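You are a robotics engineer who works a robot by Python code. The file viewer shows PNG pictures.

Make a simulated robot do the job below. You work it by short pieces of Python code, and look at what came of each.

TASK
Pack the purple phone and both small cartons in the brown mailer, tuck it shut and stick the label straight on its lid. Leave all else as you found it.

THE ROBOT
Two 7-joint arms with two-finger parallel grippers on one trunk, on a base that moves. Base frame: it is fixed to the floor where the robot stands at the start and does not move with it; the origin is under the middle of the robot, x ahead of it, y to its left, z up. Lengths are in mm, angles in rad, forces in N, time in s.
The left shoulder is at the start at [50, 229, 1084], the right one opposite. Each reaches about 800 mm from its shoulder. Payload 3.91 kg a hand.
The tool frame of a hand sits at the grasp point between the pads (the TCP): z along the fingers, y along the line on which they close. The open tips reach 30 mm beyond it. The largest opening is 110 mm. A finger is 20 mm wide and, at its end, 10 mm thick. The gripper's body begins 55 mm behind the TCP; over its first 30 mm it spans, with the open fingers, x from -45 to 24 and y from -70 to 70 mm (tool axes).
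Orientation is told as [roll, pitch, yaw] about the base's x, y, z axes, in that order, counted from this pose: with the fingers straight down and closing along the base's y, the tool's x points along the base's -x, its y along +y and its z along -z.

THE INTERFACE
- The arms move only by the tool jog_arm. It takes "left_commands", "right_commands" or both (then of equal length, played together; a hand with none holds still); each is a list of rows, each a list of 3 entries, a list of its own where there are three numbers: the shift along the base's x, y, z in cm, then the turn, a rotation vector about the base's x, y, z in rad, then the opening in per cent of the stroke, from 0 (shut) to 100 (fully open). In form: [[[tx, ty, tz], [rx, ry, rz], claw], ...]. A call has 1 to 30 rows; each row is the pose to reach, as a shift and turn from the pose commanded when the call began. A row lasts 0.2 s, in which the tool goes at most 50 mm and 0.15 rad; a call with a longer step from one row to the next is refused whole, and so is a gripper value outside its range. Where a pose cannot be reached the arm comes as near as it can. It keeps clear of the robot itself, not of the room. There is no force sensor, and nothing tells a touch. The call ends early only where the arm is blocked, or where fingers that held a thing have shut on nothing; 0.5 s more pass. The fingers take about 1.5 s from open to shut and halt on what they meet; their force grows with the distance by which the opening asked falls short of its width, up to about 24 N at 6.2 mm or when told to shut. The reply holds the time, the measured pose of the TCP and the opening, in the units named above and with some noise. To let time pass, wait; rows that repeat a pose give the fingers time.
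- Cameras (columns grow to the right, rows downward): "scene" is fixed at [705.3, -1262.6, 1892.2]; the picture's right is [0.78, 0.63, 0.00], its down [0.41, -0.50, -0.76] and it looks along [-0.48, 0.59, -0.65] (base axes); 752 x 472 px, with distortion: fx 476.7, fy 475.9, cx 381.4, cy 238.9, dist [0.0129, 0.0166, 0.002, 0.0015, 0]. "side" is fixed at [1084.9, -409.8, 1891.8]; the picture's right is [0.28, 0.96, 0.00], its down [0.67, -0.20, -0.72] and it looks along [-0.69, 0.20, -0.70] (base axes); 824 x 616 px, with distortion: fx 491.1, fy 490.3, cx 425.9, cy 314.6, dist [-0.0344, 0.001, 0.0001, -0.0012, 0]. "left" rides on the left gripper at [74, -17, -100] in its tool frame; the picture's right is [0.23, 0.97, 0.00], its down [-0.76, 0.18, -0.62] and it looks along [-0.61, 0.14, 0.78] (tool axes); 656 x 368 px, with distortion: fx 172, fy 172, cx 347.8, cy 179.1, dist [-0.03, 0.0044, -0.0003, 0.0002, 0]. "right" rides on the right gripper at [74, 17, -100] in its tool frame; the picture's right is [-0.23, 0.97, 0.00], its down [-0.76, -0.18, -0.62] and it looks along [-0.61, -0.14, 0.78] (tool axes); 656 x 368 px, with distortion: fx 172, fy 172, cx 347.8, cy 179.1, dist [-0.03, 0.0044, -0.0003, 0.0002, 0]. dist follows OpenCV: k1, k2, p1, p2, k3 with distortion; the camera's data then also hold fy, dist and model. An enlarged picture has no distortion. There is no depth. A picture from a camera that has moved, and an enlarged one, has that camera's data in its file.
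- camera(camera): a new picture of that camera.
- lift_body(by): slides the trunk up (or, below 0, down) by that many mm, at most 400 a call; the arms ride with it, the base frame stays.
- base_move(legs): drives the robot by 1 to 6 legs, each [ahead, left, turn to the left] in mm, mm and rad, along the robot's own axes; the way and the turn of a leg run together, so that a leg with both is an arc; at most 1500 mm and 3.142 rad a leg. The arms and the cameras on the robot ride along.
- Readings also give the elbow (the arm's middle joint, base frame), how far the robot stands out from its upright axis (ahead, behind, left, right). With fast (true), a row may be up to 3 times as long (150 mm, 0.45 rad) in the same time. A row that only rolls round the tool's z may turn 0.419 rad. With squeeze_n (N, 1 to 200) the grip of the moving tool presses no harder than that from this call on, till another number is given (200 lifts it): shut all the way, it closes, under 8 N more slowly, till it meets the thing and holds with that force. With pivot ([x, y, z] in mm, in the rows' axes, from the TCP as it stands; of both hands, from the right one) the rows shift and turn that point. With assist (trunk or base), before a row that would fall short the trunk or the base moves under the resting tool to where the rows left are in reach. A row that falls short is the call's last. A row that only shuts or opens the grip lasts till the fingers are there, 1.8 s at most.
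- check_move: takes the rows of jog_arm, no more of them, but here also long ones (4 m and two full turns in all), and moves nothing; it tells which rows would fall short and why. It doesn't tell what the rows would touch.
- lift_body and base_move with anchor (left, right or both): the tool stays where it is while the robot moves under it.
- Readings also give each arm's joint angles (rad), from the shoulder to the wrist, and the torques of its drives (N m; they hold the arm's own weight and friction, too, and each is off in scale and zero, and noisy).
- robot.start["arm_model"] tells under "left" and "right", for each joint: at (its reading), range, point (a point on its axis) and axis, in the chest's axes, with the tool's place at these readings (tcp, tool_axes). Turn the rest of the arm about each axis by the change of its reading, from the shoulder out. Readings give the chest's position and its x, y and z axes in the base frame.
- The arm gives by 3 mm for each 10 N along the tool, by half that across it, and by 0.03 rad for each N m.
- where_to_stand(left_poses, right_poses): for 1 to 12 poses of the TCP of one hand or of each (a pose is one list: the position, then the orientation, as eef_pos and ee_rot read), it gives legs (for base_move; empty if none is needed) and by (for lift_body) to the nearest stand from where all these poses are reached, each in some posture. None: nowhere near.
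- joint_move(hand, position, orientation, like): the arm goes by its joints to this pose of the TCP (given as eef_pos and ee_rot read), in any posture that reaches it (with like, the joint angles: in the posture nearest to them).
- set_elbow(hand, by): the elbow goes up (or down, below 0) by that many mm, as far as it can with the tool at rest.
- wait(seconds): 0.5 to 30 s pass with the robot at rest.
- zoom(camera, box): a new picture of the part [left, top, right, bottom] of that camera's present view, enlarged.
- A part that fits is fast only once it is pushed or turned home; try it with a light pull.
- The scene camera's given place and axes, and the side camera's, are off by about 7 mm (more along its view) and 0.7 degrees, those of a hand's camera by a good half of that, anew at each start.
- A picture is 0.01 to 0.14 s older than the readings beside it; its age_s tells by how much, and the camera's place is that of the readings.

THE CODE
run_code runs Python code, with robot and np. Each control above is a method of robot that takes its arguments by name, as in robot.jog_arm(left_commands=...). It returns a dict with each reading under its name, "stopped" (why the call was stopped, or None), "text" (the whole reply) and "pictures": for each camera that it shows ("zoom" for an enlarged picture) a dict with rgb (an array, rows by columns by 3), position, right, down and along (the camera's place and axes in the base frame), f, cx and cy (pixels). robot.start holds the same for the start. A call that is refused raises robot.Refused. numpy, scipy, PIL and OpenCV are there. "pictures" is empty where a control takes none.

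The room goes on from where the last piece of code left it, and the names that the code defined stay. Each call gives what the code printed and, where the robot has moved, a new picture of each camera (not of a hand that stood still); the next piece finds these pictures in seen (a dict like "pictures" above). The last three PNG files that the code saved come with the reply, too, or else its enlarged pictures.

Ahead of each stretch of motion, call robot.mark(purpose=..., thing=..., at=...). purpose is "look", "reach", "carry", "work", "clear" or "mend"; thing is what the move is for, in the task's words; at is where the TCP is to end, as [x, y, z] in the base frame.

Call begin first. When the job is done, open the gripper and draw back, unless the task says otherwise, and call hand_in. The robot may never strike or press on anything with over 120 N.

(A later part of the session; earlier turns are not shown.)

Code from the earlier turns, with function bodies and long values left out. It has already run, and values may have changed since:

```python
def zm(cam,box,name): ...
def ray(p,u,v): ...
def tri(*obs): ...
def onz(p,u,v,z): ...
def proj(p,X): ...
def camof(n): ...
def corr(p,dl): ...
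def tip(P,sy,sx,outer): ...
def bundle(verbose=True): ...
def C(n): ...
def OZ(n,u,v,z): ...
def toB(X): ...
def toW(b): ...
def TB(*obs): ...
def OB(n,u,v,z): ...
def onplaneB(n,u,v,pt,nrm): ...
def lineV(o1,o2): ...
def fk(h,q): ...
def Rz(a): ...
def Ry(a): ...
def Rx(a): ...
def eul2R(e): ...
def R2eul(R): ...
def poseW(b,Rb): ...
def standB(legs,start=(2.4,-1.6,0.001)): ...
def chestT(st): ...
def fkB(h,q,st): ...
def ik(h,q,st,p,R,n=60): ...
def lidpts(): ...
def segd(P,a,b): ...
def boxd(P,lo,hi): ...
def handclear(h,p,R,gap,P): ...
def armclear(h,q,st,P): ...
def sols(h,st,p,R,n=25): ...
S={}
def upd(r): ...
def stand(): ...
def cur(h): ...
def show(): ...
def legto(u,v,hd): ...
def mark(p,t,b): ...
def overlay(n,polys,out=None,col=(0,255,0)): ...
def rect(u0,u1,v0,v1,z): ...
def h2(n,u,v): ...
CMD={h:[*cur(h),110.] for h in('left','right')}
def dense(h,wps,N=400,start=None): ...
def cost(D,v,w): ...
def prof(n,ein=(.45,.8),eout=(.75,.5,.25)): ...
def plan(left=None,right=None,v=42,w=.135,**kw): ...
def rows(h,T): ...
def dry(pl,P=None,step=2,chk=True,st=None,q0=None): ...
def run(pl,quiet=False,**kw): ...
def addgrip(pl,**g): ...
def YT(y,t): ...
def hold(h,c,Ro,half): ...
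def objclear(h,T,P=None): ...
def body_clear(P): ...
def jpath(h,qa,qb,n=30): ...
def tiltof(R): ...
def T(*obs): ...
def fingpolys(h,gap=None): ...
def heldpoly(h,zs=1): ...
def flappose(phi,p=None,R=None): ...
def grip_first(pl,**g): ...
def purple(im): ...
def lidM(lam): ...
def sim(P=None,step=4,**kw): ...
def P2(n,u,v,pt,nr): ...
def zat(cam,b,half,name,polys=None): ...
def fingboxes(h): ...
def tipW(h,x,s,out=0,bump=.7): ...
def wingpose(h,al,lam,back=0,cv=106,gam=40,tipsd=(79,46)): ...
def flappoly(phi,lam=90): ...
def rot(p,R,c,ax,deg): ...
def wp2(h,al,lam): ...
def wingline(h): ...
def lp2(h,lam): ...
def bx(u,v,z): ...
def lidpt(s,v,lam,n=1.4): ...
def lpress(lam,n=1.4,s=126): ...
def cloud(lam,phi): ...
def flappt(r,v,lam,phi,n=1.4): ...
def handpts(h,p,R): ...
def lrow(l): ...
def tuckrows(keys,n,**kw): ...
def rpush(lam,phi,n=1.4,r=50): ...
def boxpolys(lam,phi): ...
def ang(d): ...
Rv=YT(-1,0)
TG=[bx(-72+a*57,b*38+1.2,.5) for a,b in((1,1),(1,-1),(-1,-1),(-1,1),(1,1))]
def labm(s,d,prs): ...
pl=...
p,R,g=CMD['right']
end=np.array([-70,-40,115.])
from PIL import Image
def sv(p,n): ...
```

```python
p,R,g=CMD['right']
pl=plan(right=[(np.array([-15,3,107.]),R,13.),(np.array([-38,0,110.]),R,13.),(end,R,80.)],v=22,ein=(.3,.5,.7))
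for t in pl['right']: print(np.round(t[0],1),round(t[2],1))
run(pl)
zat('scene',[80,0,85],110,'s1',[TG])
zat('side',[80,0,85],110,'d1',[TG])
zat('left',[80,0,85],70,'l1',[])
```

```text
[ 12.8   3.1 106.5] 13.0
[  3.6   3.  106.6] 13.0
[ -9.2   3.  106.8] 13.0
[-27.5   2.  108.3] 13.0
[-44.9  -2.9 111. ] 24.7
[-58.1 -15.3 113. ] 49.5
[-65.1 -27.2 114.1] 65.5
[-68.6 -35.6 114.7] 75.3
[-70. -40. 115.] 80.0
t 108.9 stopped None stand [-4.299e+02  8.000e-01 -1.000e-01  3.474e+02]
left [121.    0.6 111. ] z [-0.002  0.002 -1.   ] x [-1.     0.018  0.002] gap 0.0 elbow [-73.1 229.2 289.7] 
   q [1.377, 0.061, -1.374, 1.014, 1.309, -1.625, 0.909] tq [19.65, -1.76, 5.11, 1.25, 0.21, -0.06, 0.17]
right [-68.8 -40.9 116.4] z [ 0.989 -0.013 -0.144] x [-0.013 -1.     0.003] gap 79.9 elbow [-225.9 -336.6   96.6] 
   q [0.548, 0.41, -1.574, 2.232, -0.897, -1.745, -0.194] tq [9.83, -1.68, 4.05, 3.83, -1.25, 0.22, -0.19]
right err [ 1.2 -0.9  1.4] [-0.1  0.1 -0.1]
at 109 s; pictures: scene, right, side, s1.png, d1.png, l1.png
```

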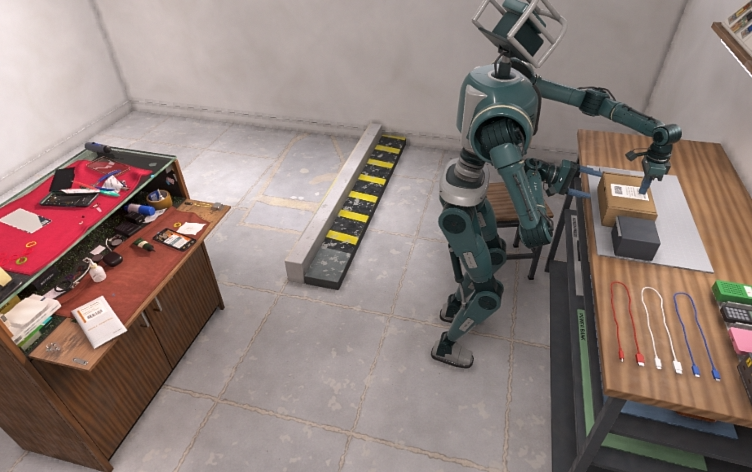

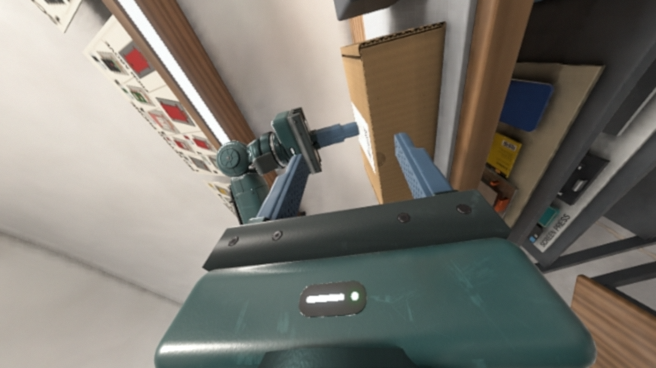

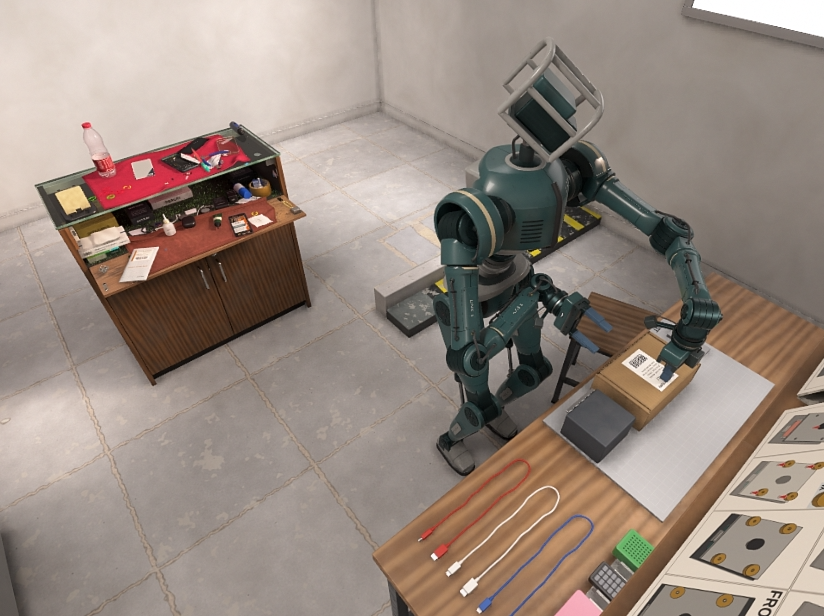

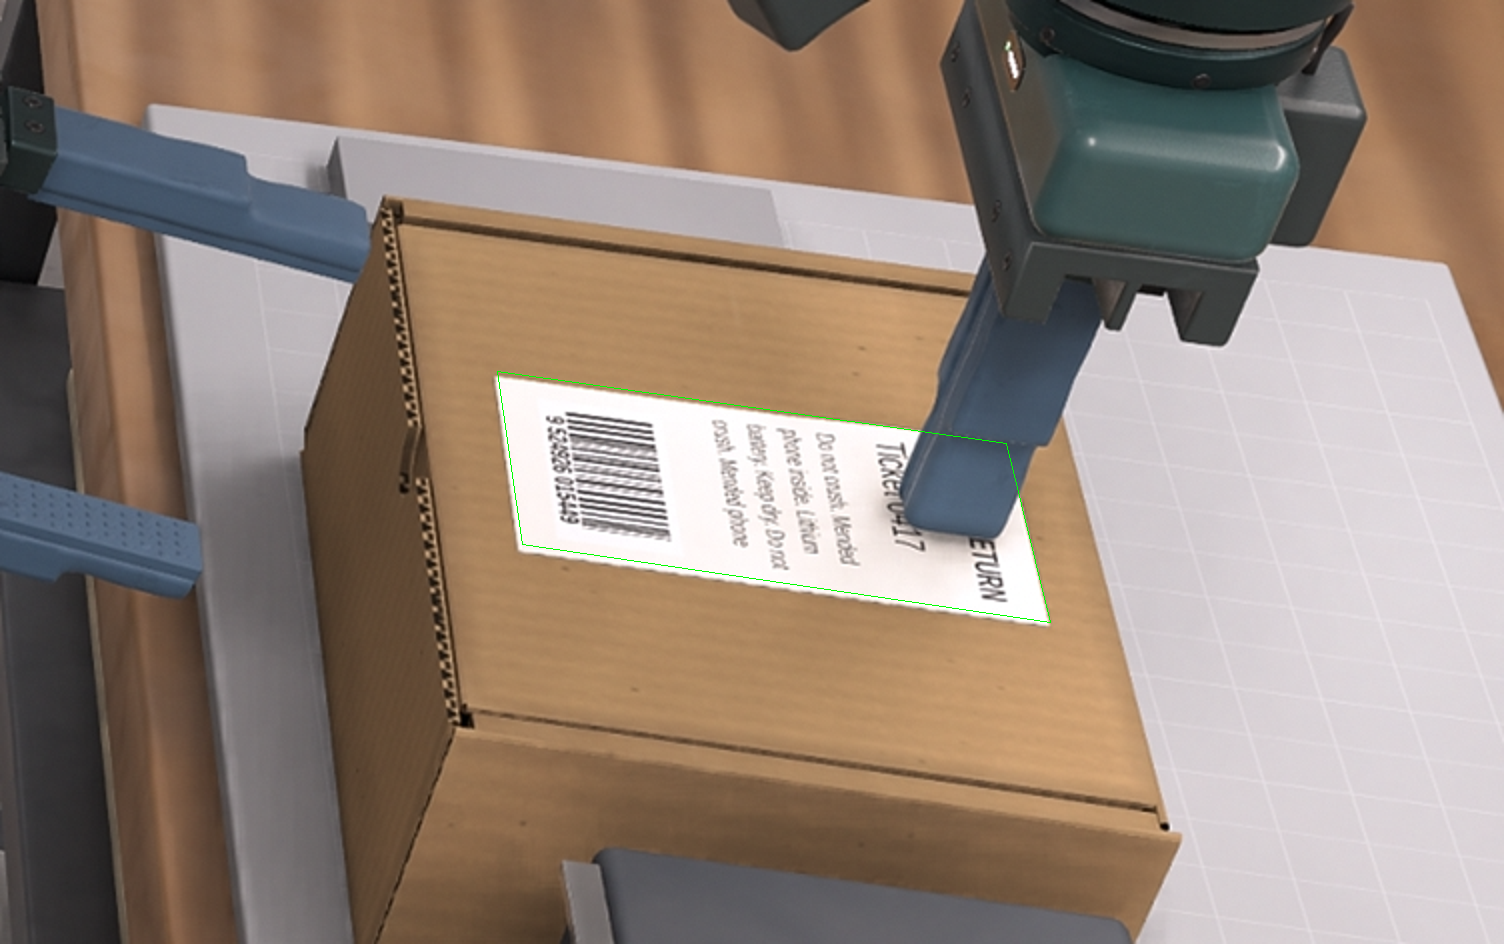

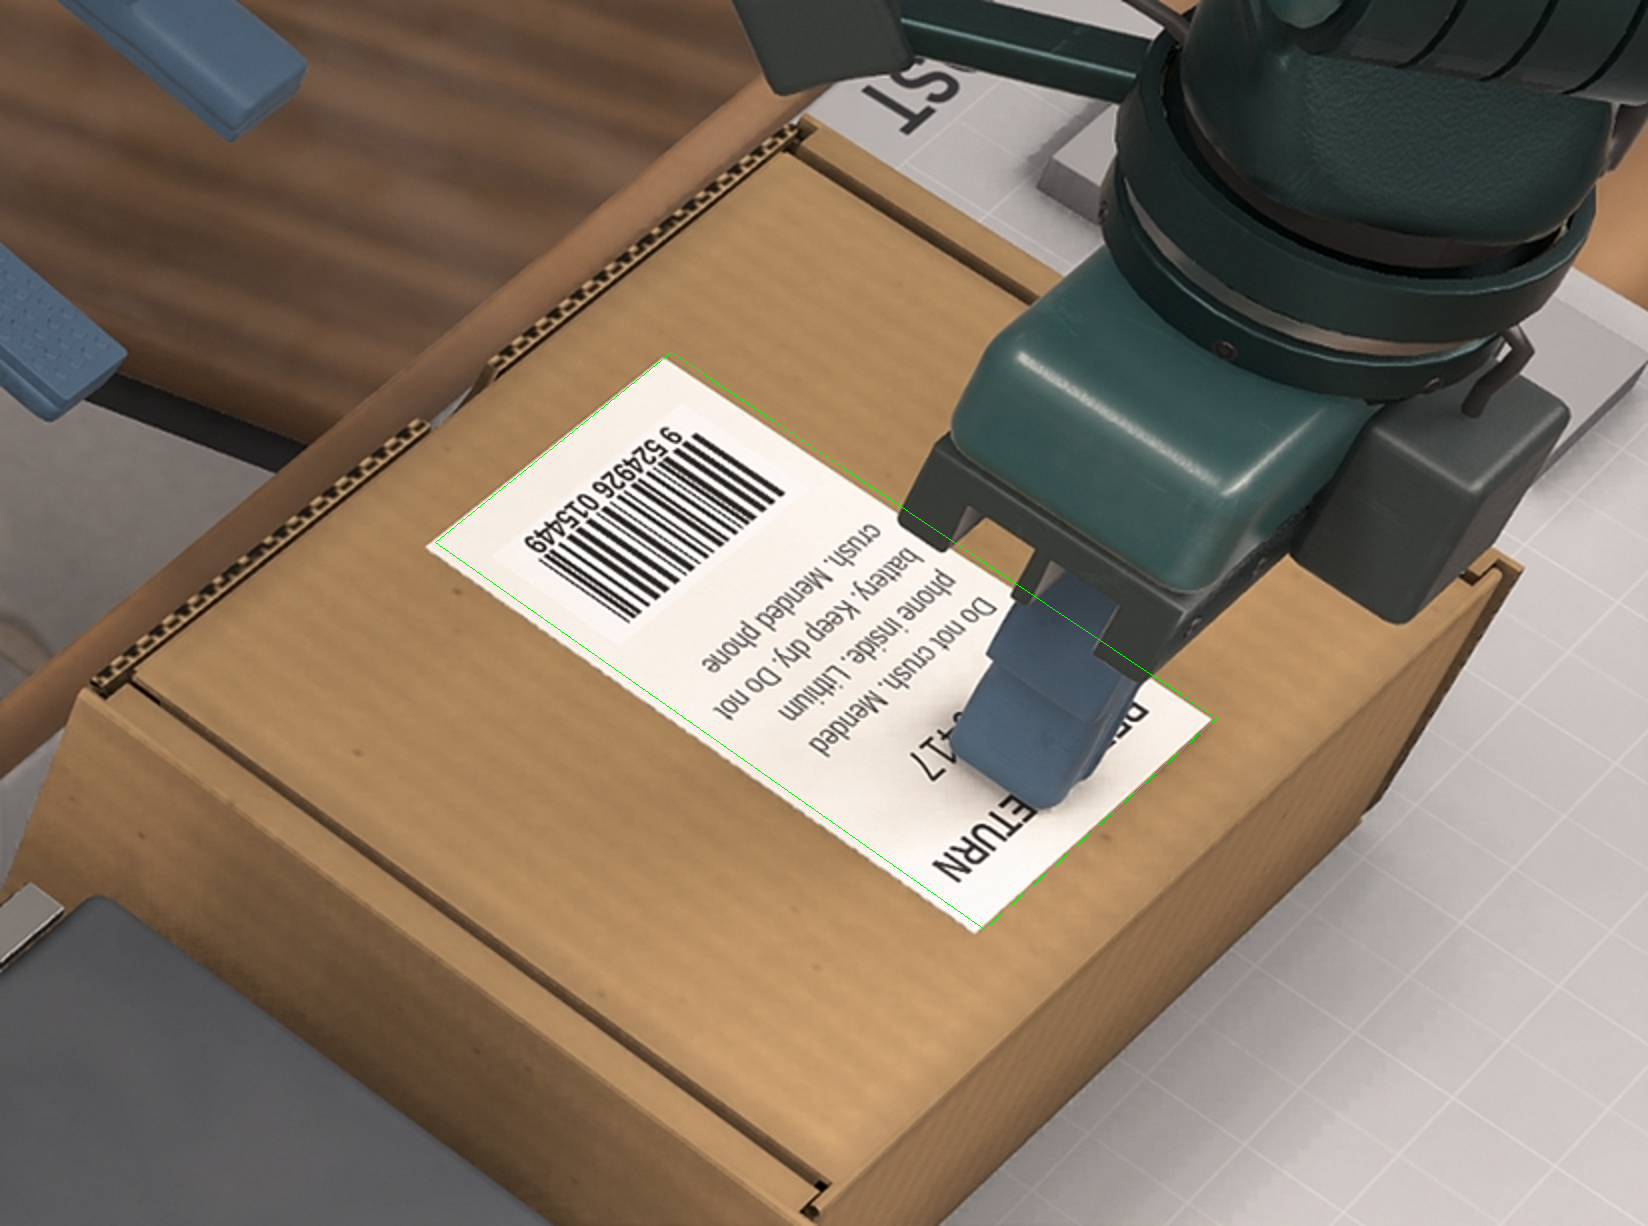

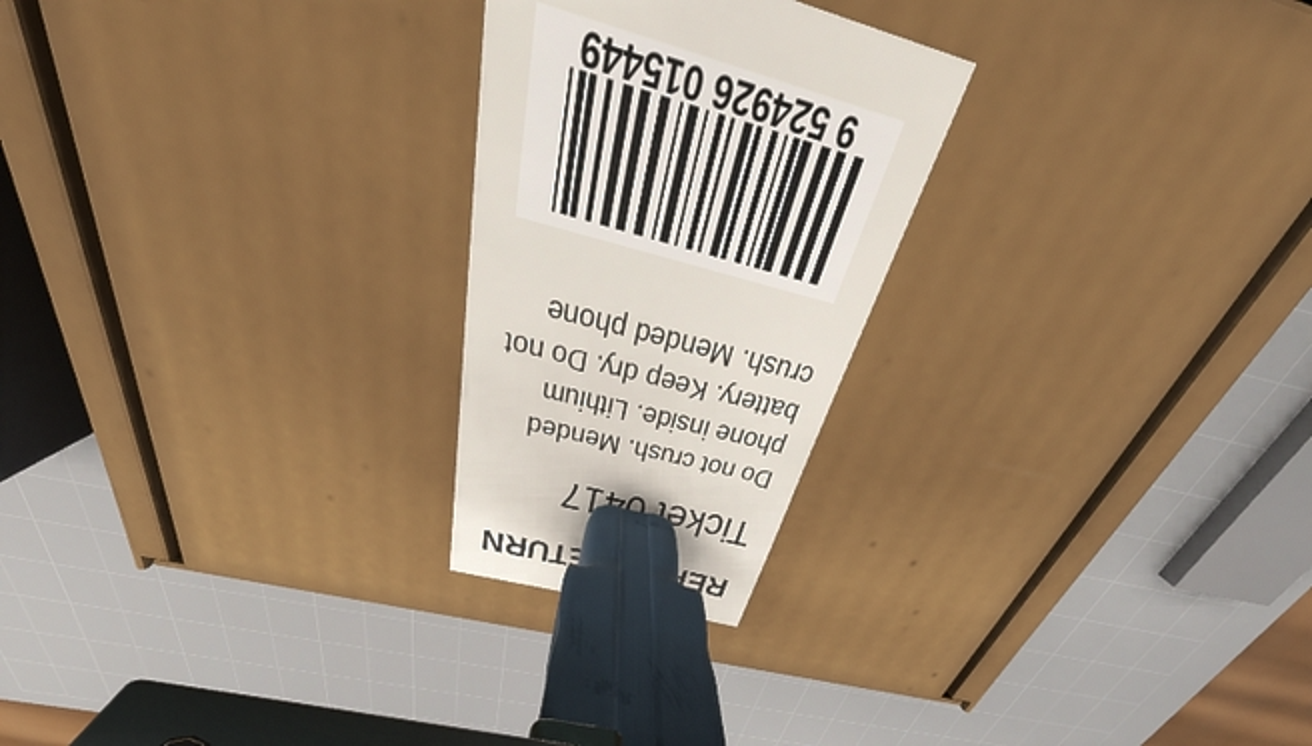

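```python
def L(u,v,z,g=0.): return [np.array([u,v,z],float),Rv,g]
T1=[L(119,0,114.5),L(104,0,119),L(86,0,117),L(81,0,112.5),L(81,0,108.3)]
T2=[L(80,0,114),L(66,0,118.5),L(48,0,116.5),L(43,0,112),L(43,0,107.7)]
print(robot.check_move(left_commands=rows('left',T1+T2))['text'])
mark('work','label',[81,0,108.3])
run({'left':T1})
zat('scene',[80,0,85],110,'s1',[TG])
zat('side',[80,0,85],110,'d1',[TG])
zat('right',[60,0,85],90,'r1',[])
```

```text
every row is in reach
t 110.2 stopped None stand [-4.299e+02  8.000e-01 -1.000e-01  3.475e+02]
left [ 81.9   1.1 109.7] z [ 0.     0.002 -1.   ] x [-1.     0.018  0.   ] gap 0.0 elbow [-76.  256.6 281.3] 
   q [1.339, 0.147, -1.365, 1.257, 1.299, -1.66, 1.058] tq [17.09, -1.18, 5.16, 1.07, 0.17, 0.0, 0.05]
right [-68.7 -40.6 116.7] z [ 0.99  -0.014 -0.142] x [-0.014 -1.     0.003] gap 79.9 elbow [-230.  -336.3   96.3] 
   q [0.548, 0.41, -1.576, 2.231, -0.899, -1.745, -0.194] tq [9.3, -1.68, 3.9, 2.68, -1.16, 0.26, -0.12]
left err [0.9 1.1 1.4] [ 0.1 -0.  -0. ]
at 110 s; pictures: scene, left, side, s1.png, d1.png, r1.png
```

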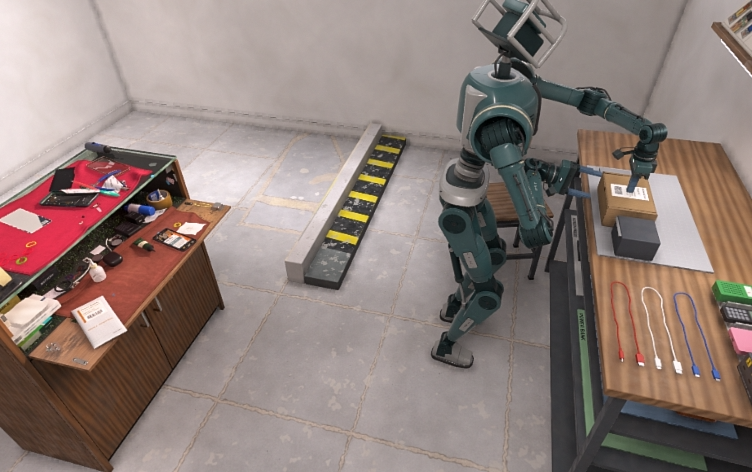

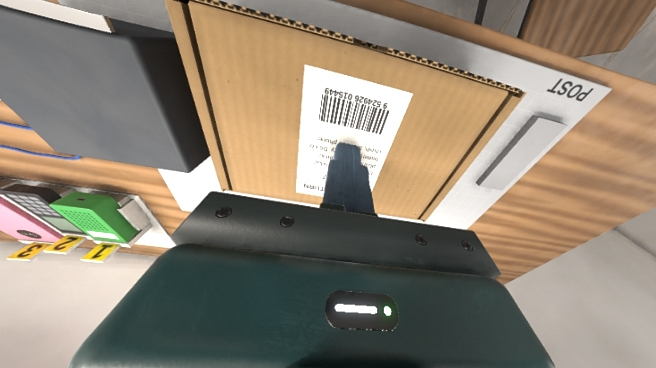

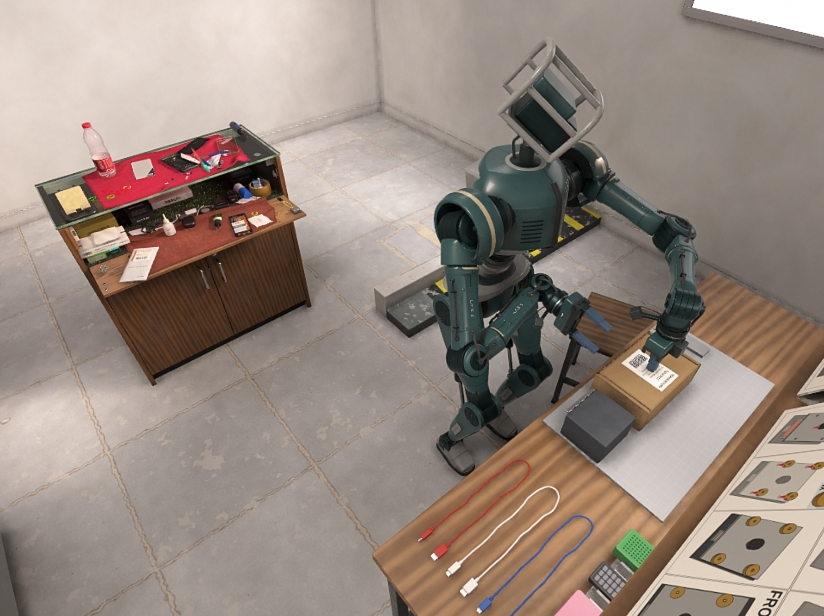

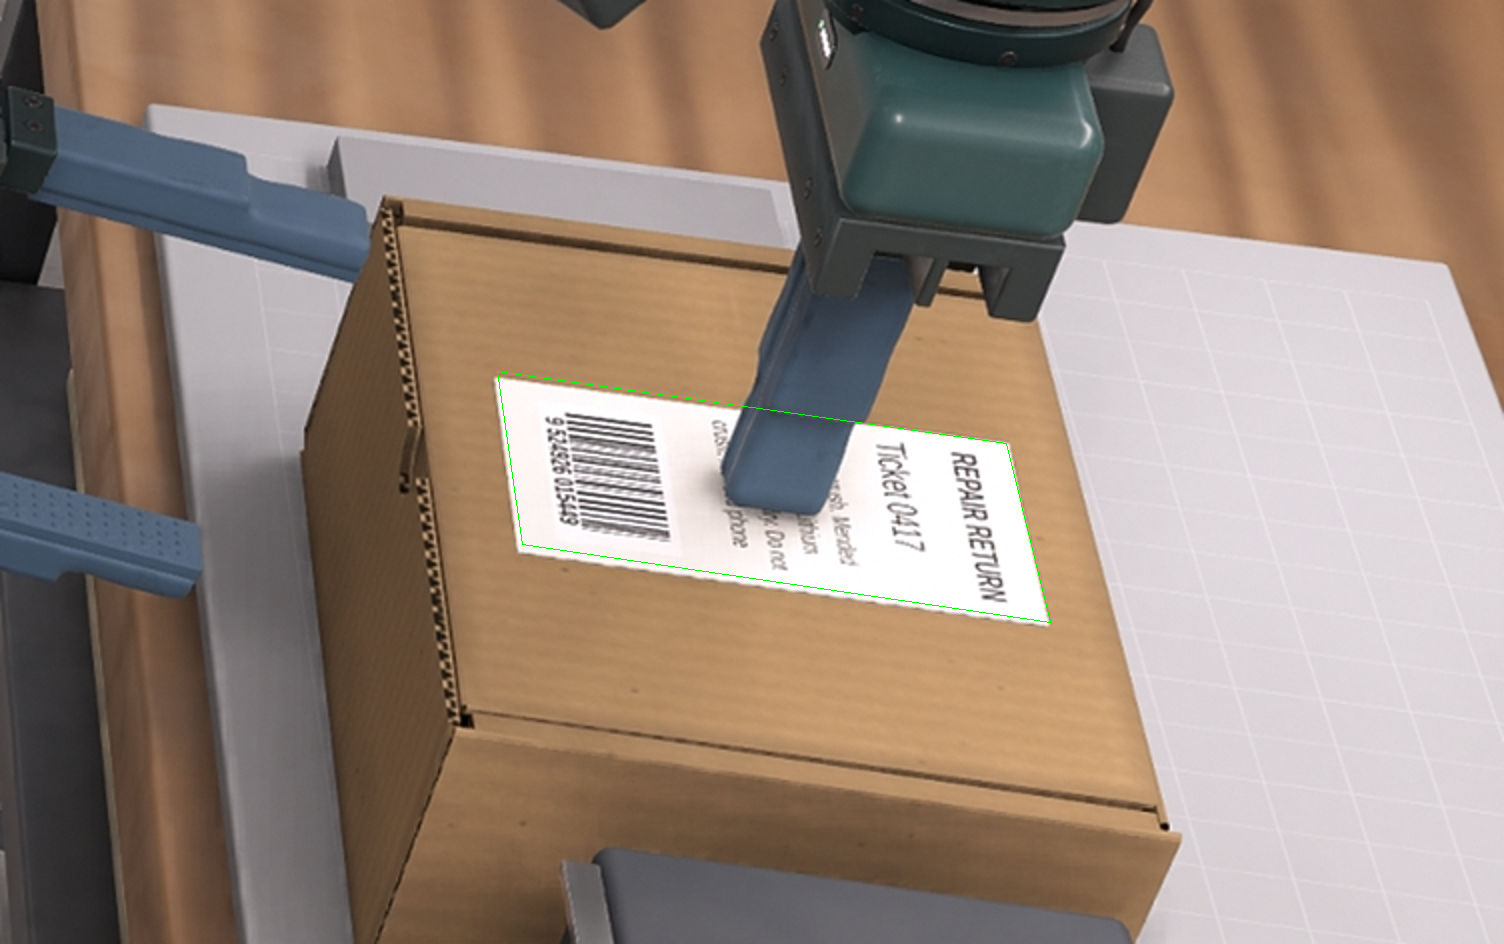

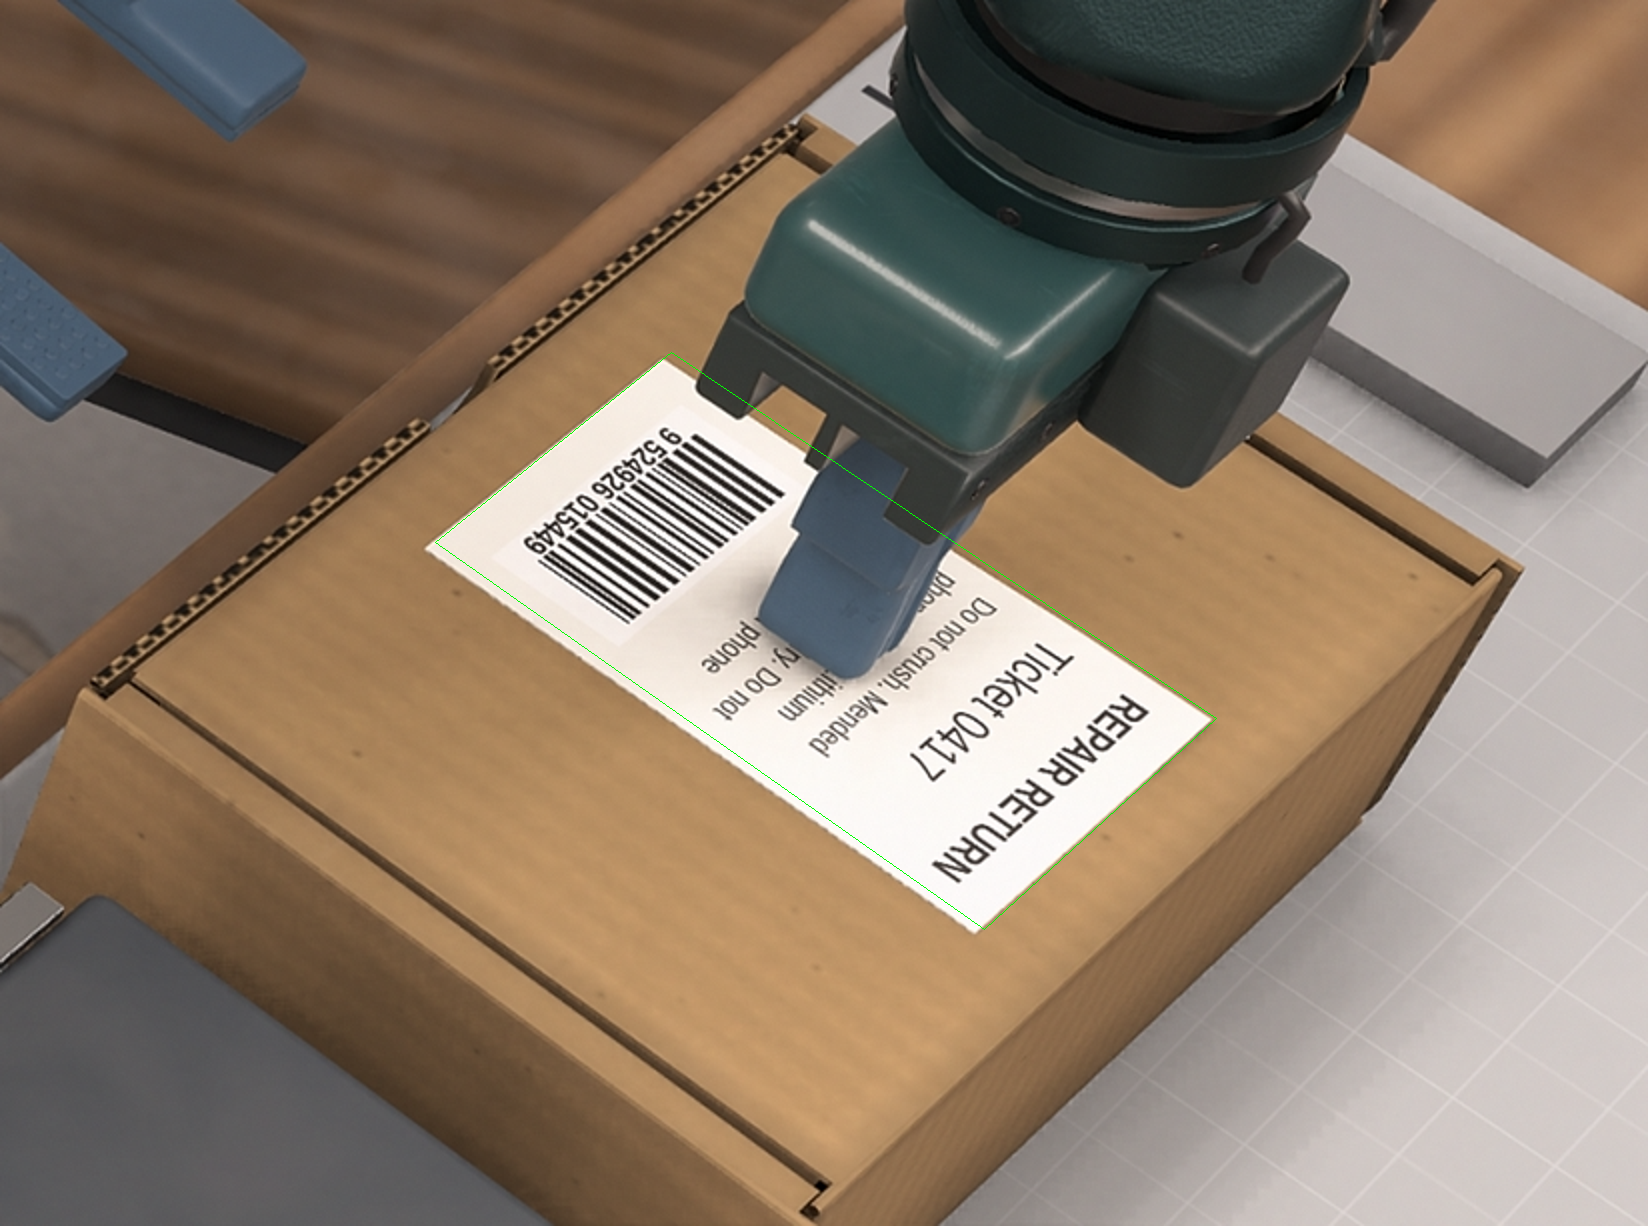

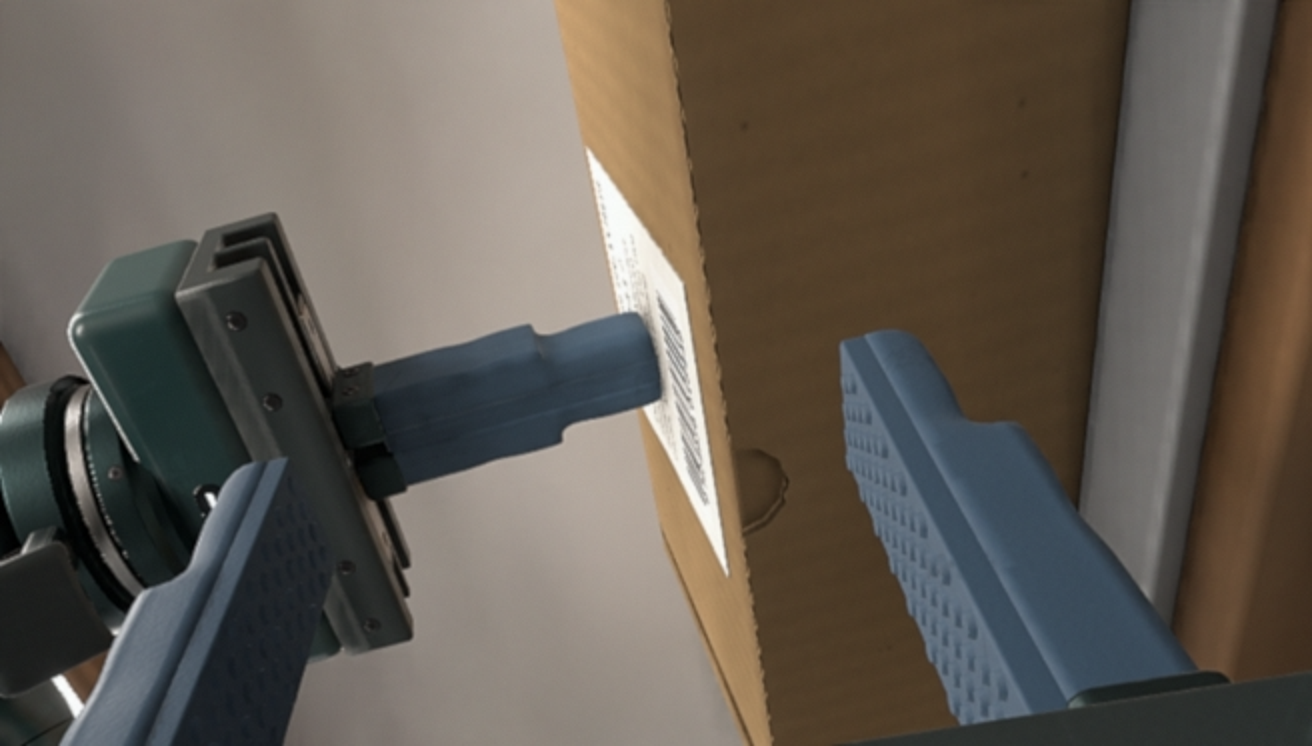

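```python
mark('work','label',[81,0,106.8])
run({'left':[L(81,0,106.8)]})
zat('scene',[80,0,85],110,'s1',[TG])
zat('side',[80,0,85],110,'d1',[TG])
```

```text
t 110.8 stopped None stand [-4.299e+02  8.000e-01 -1.000e-01  3.474e+02]
left [ 81.8   0.9 108.9] z [ 0.     0.002 -1.   ] x [-1.     0.018  0.   ] gap 0.0 elbow [-77.8 256.3 278.7] 
   q [1.337, 0.147, -1.367, 1.255, 1.297, -1.658, 1.056] tq [16.74, -1.56, 4.85, 1.04, 0.07, 0.05, 0.13]
right [-68.8 -40.6 116.5] z [ 0.989 -0.014 -0.144] x [-0.014 -1.     0.003] gap 79.9 elbow [-227.3 -333.1   96.1] 
   q [0.548, 0.41, -1.576, 2.231, -0.899, -1.745, -0.194] tq [9.75, -1.68, 4.25, 3.43, -1.15, 0.24, -0.08]
left err [0.8 0.9 2.1] [ 0.1 -0.  -0. ]
at 111 s; pictures: scene, side, s1.png, d1.png
```

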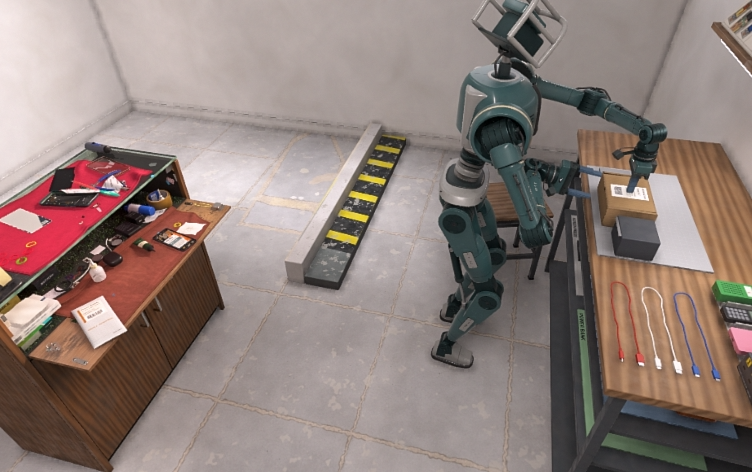

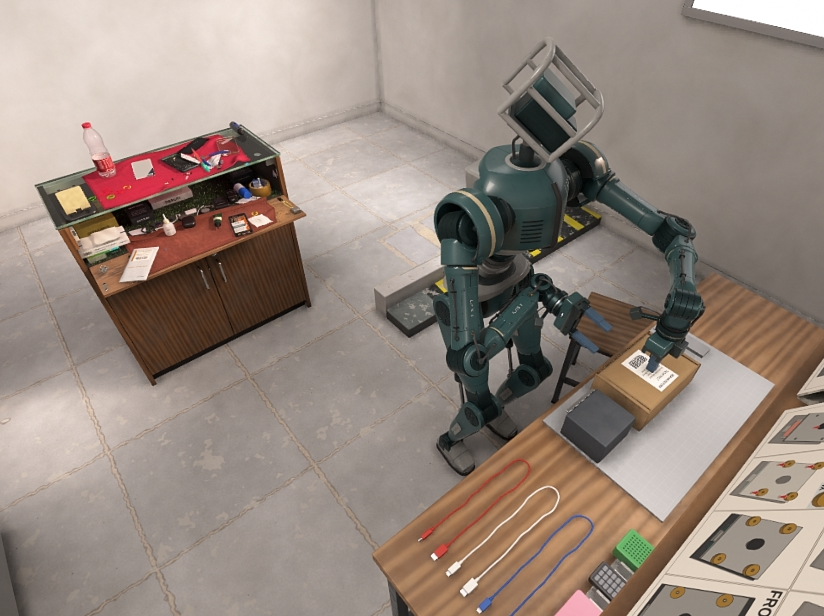

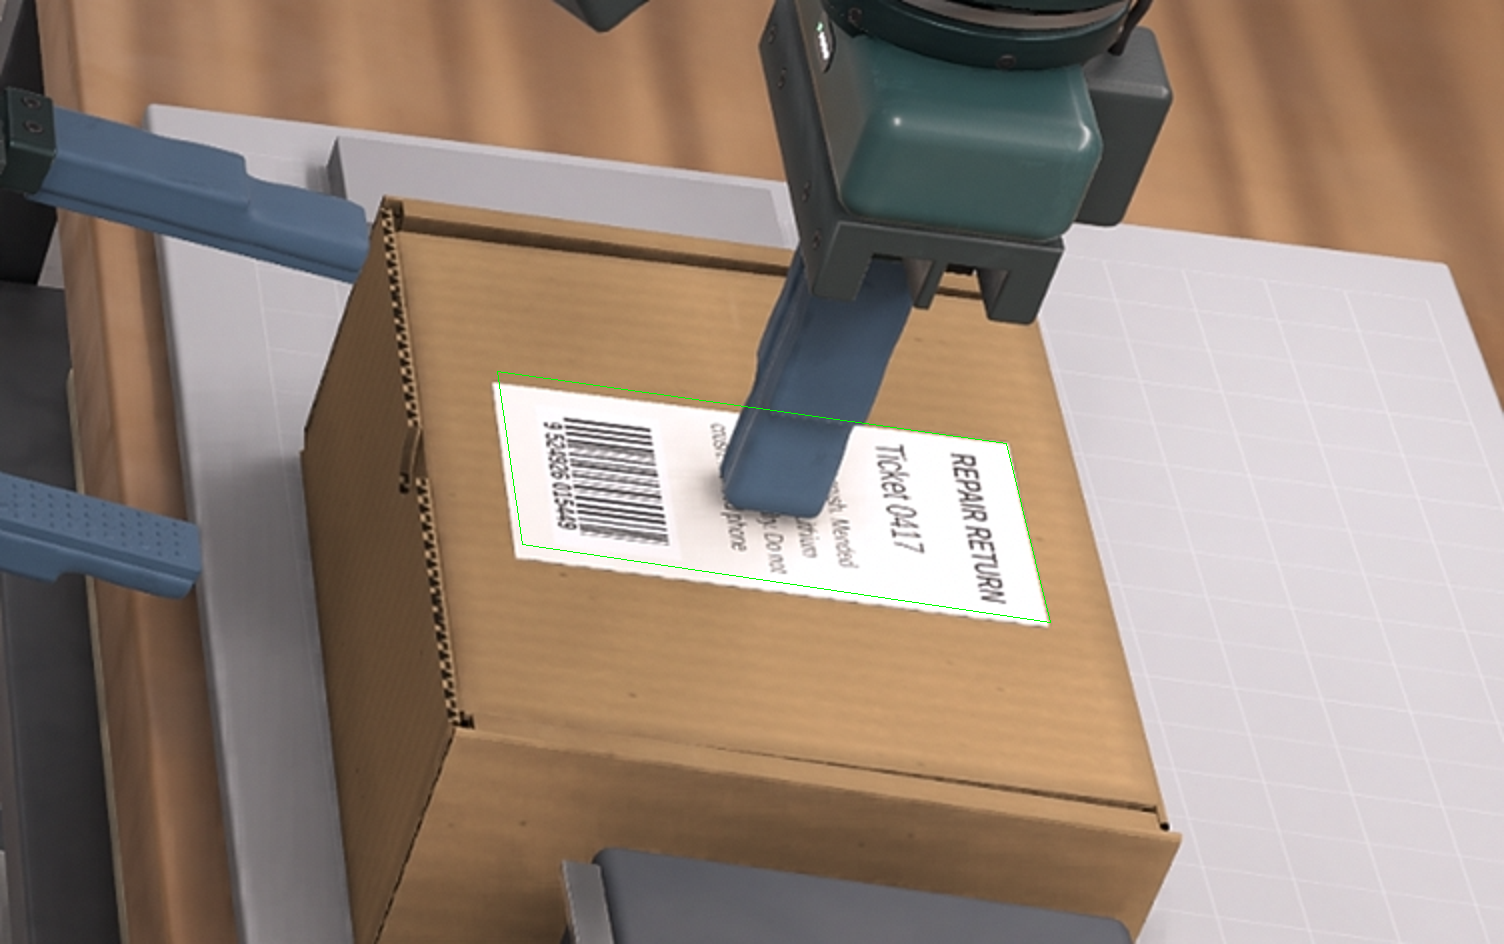

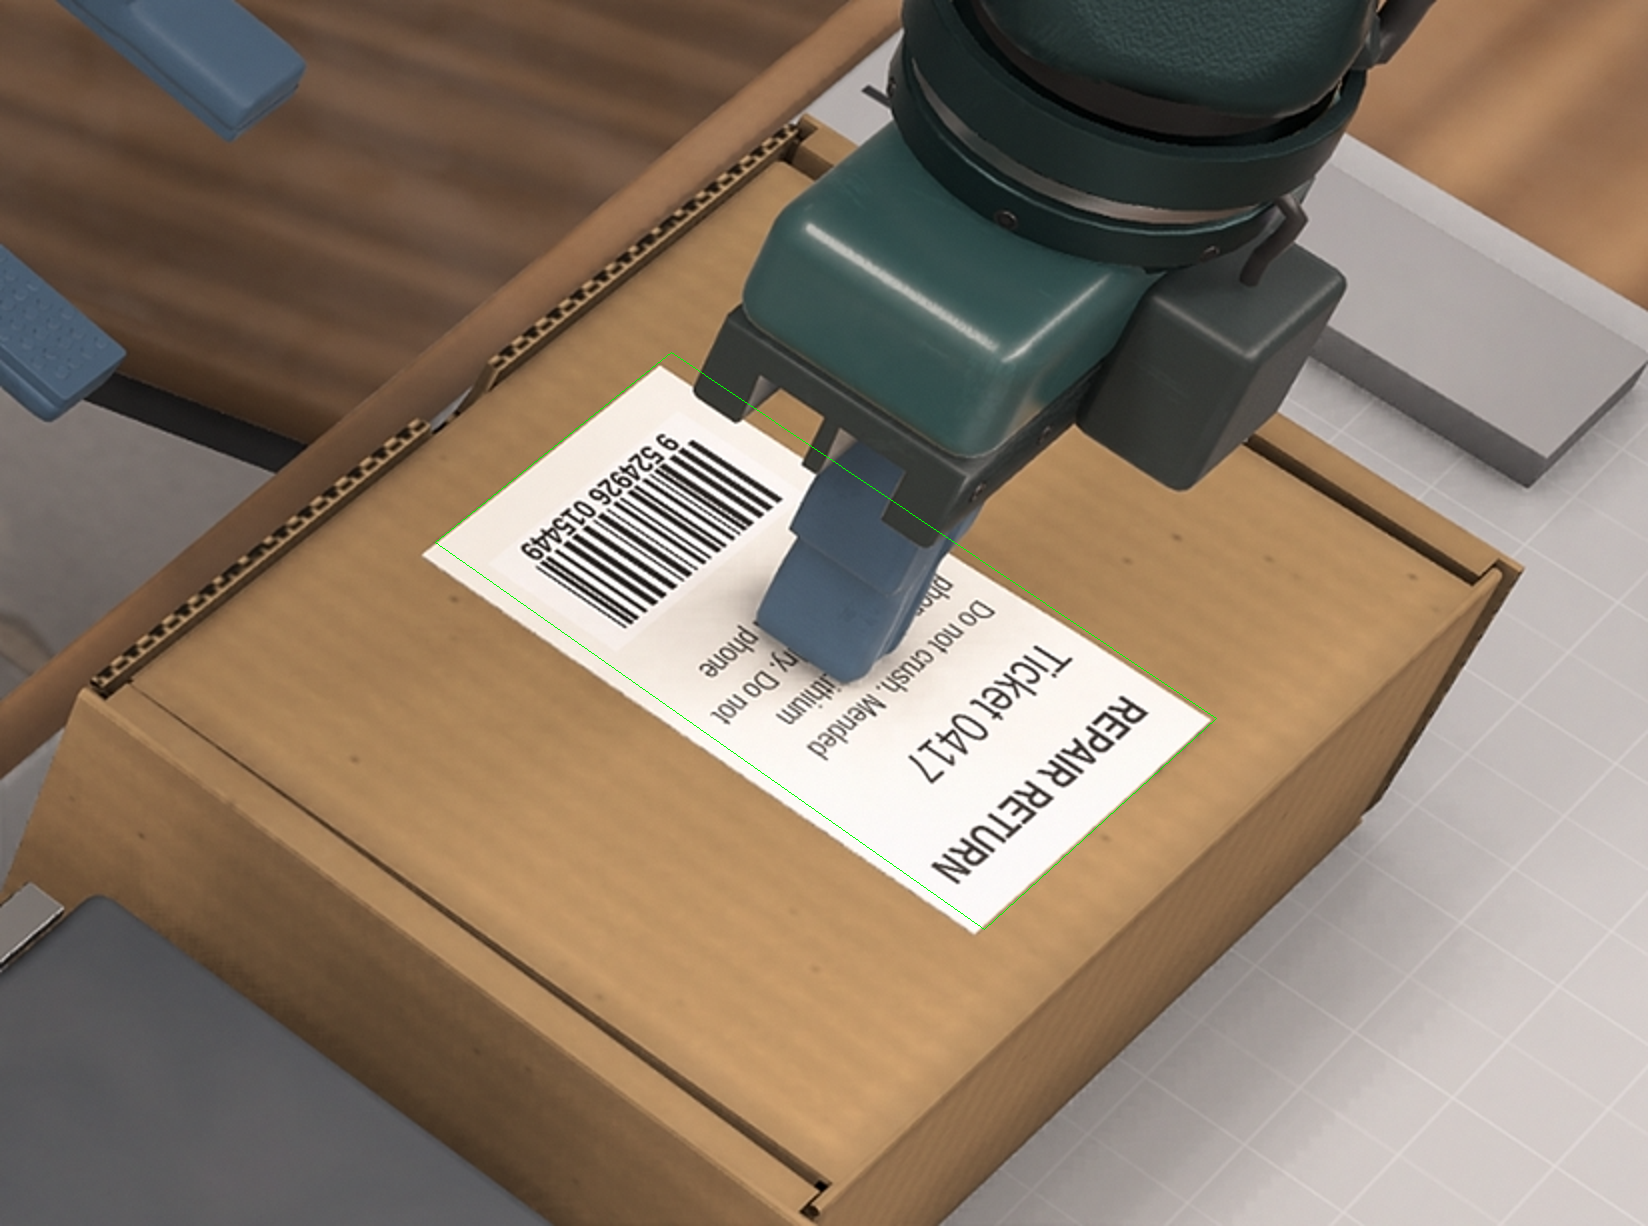

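```python
T2=[L(80,0,113),L(66,0,118),L(48,0,116),L(43,0,110.5),L(43,0,105.4)]
mark('work','label',[43,0,105.4])
run({'left':T2})
zat('scene',[80,0,85],110,'s1',[TG])
zat('side',[80,0,85],110,'d1',[TG])
zat('right',[60,0,85],90,'r1',[])
```

```text
t 112.0 stopped None stand [-4.299e+02  8.000e-01 -1.000e-01  3.476e+02]
left [ 42.7  -0.6 108.4] z [ 0.  0. -1.] x [-1.     0.018  0.   ] gap 0.0 elbow [-79.1 272.7 273.4] 
   q [1.314, 0.202, -1.379, 1.445, 1.304, -1.674, 1.187] tq [15.9, -2.19, 4.91, 0.87, 0.14, -0.06, 0.21]
right [-68.8 -40.6 116.7] z [ 0.99  -0.014 -0.142] x [-0.014 -1.     0.002] gap 79.9 elbow [-228.3 -333.2   99.5] 
   q [0.548, 0.41, -1.576, 2.231, -0.899, -1.745, -0.192] tq [8.78, -1.47, 3.75, 3.11, -1.24, 0.29, -0.1]
left err [-0.3 -0.6  3. ] [ 0.  0. -0.]
at 112 s; pictures: scene, left, side, s1.png, d1.png, r1.png
```

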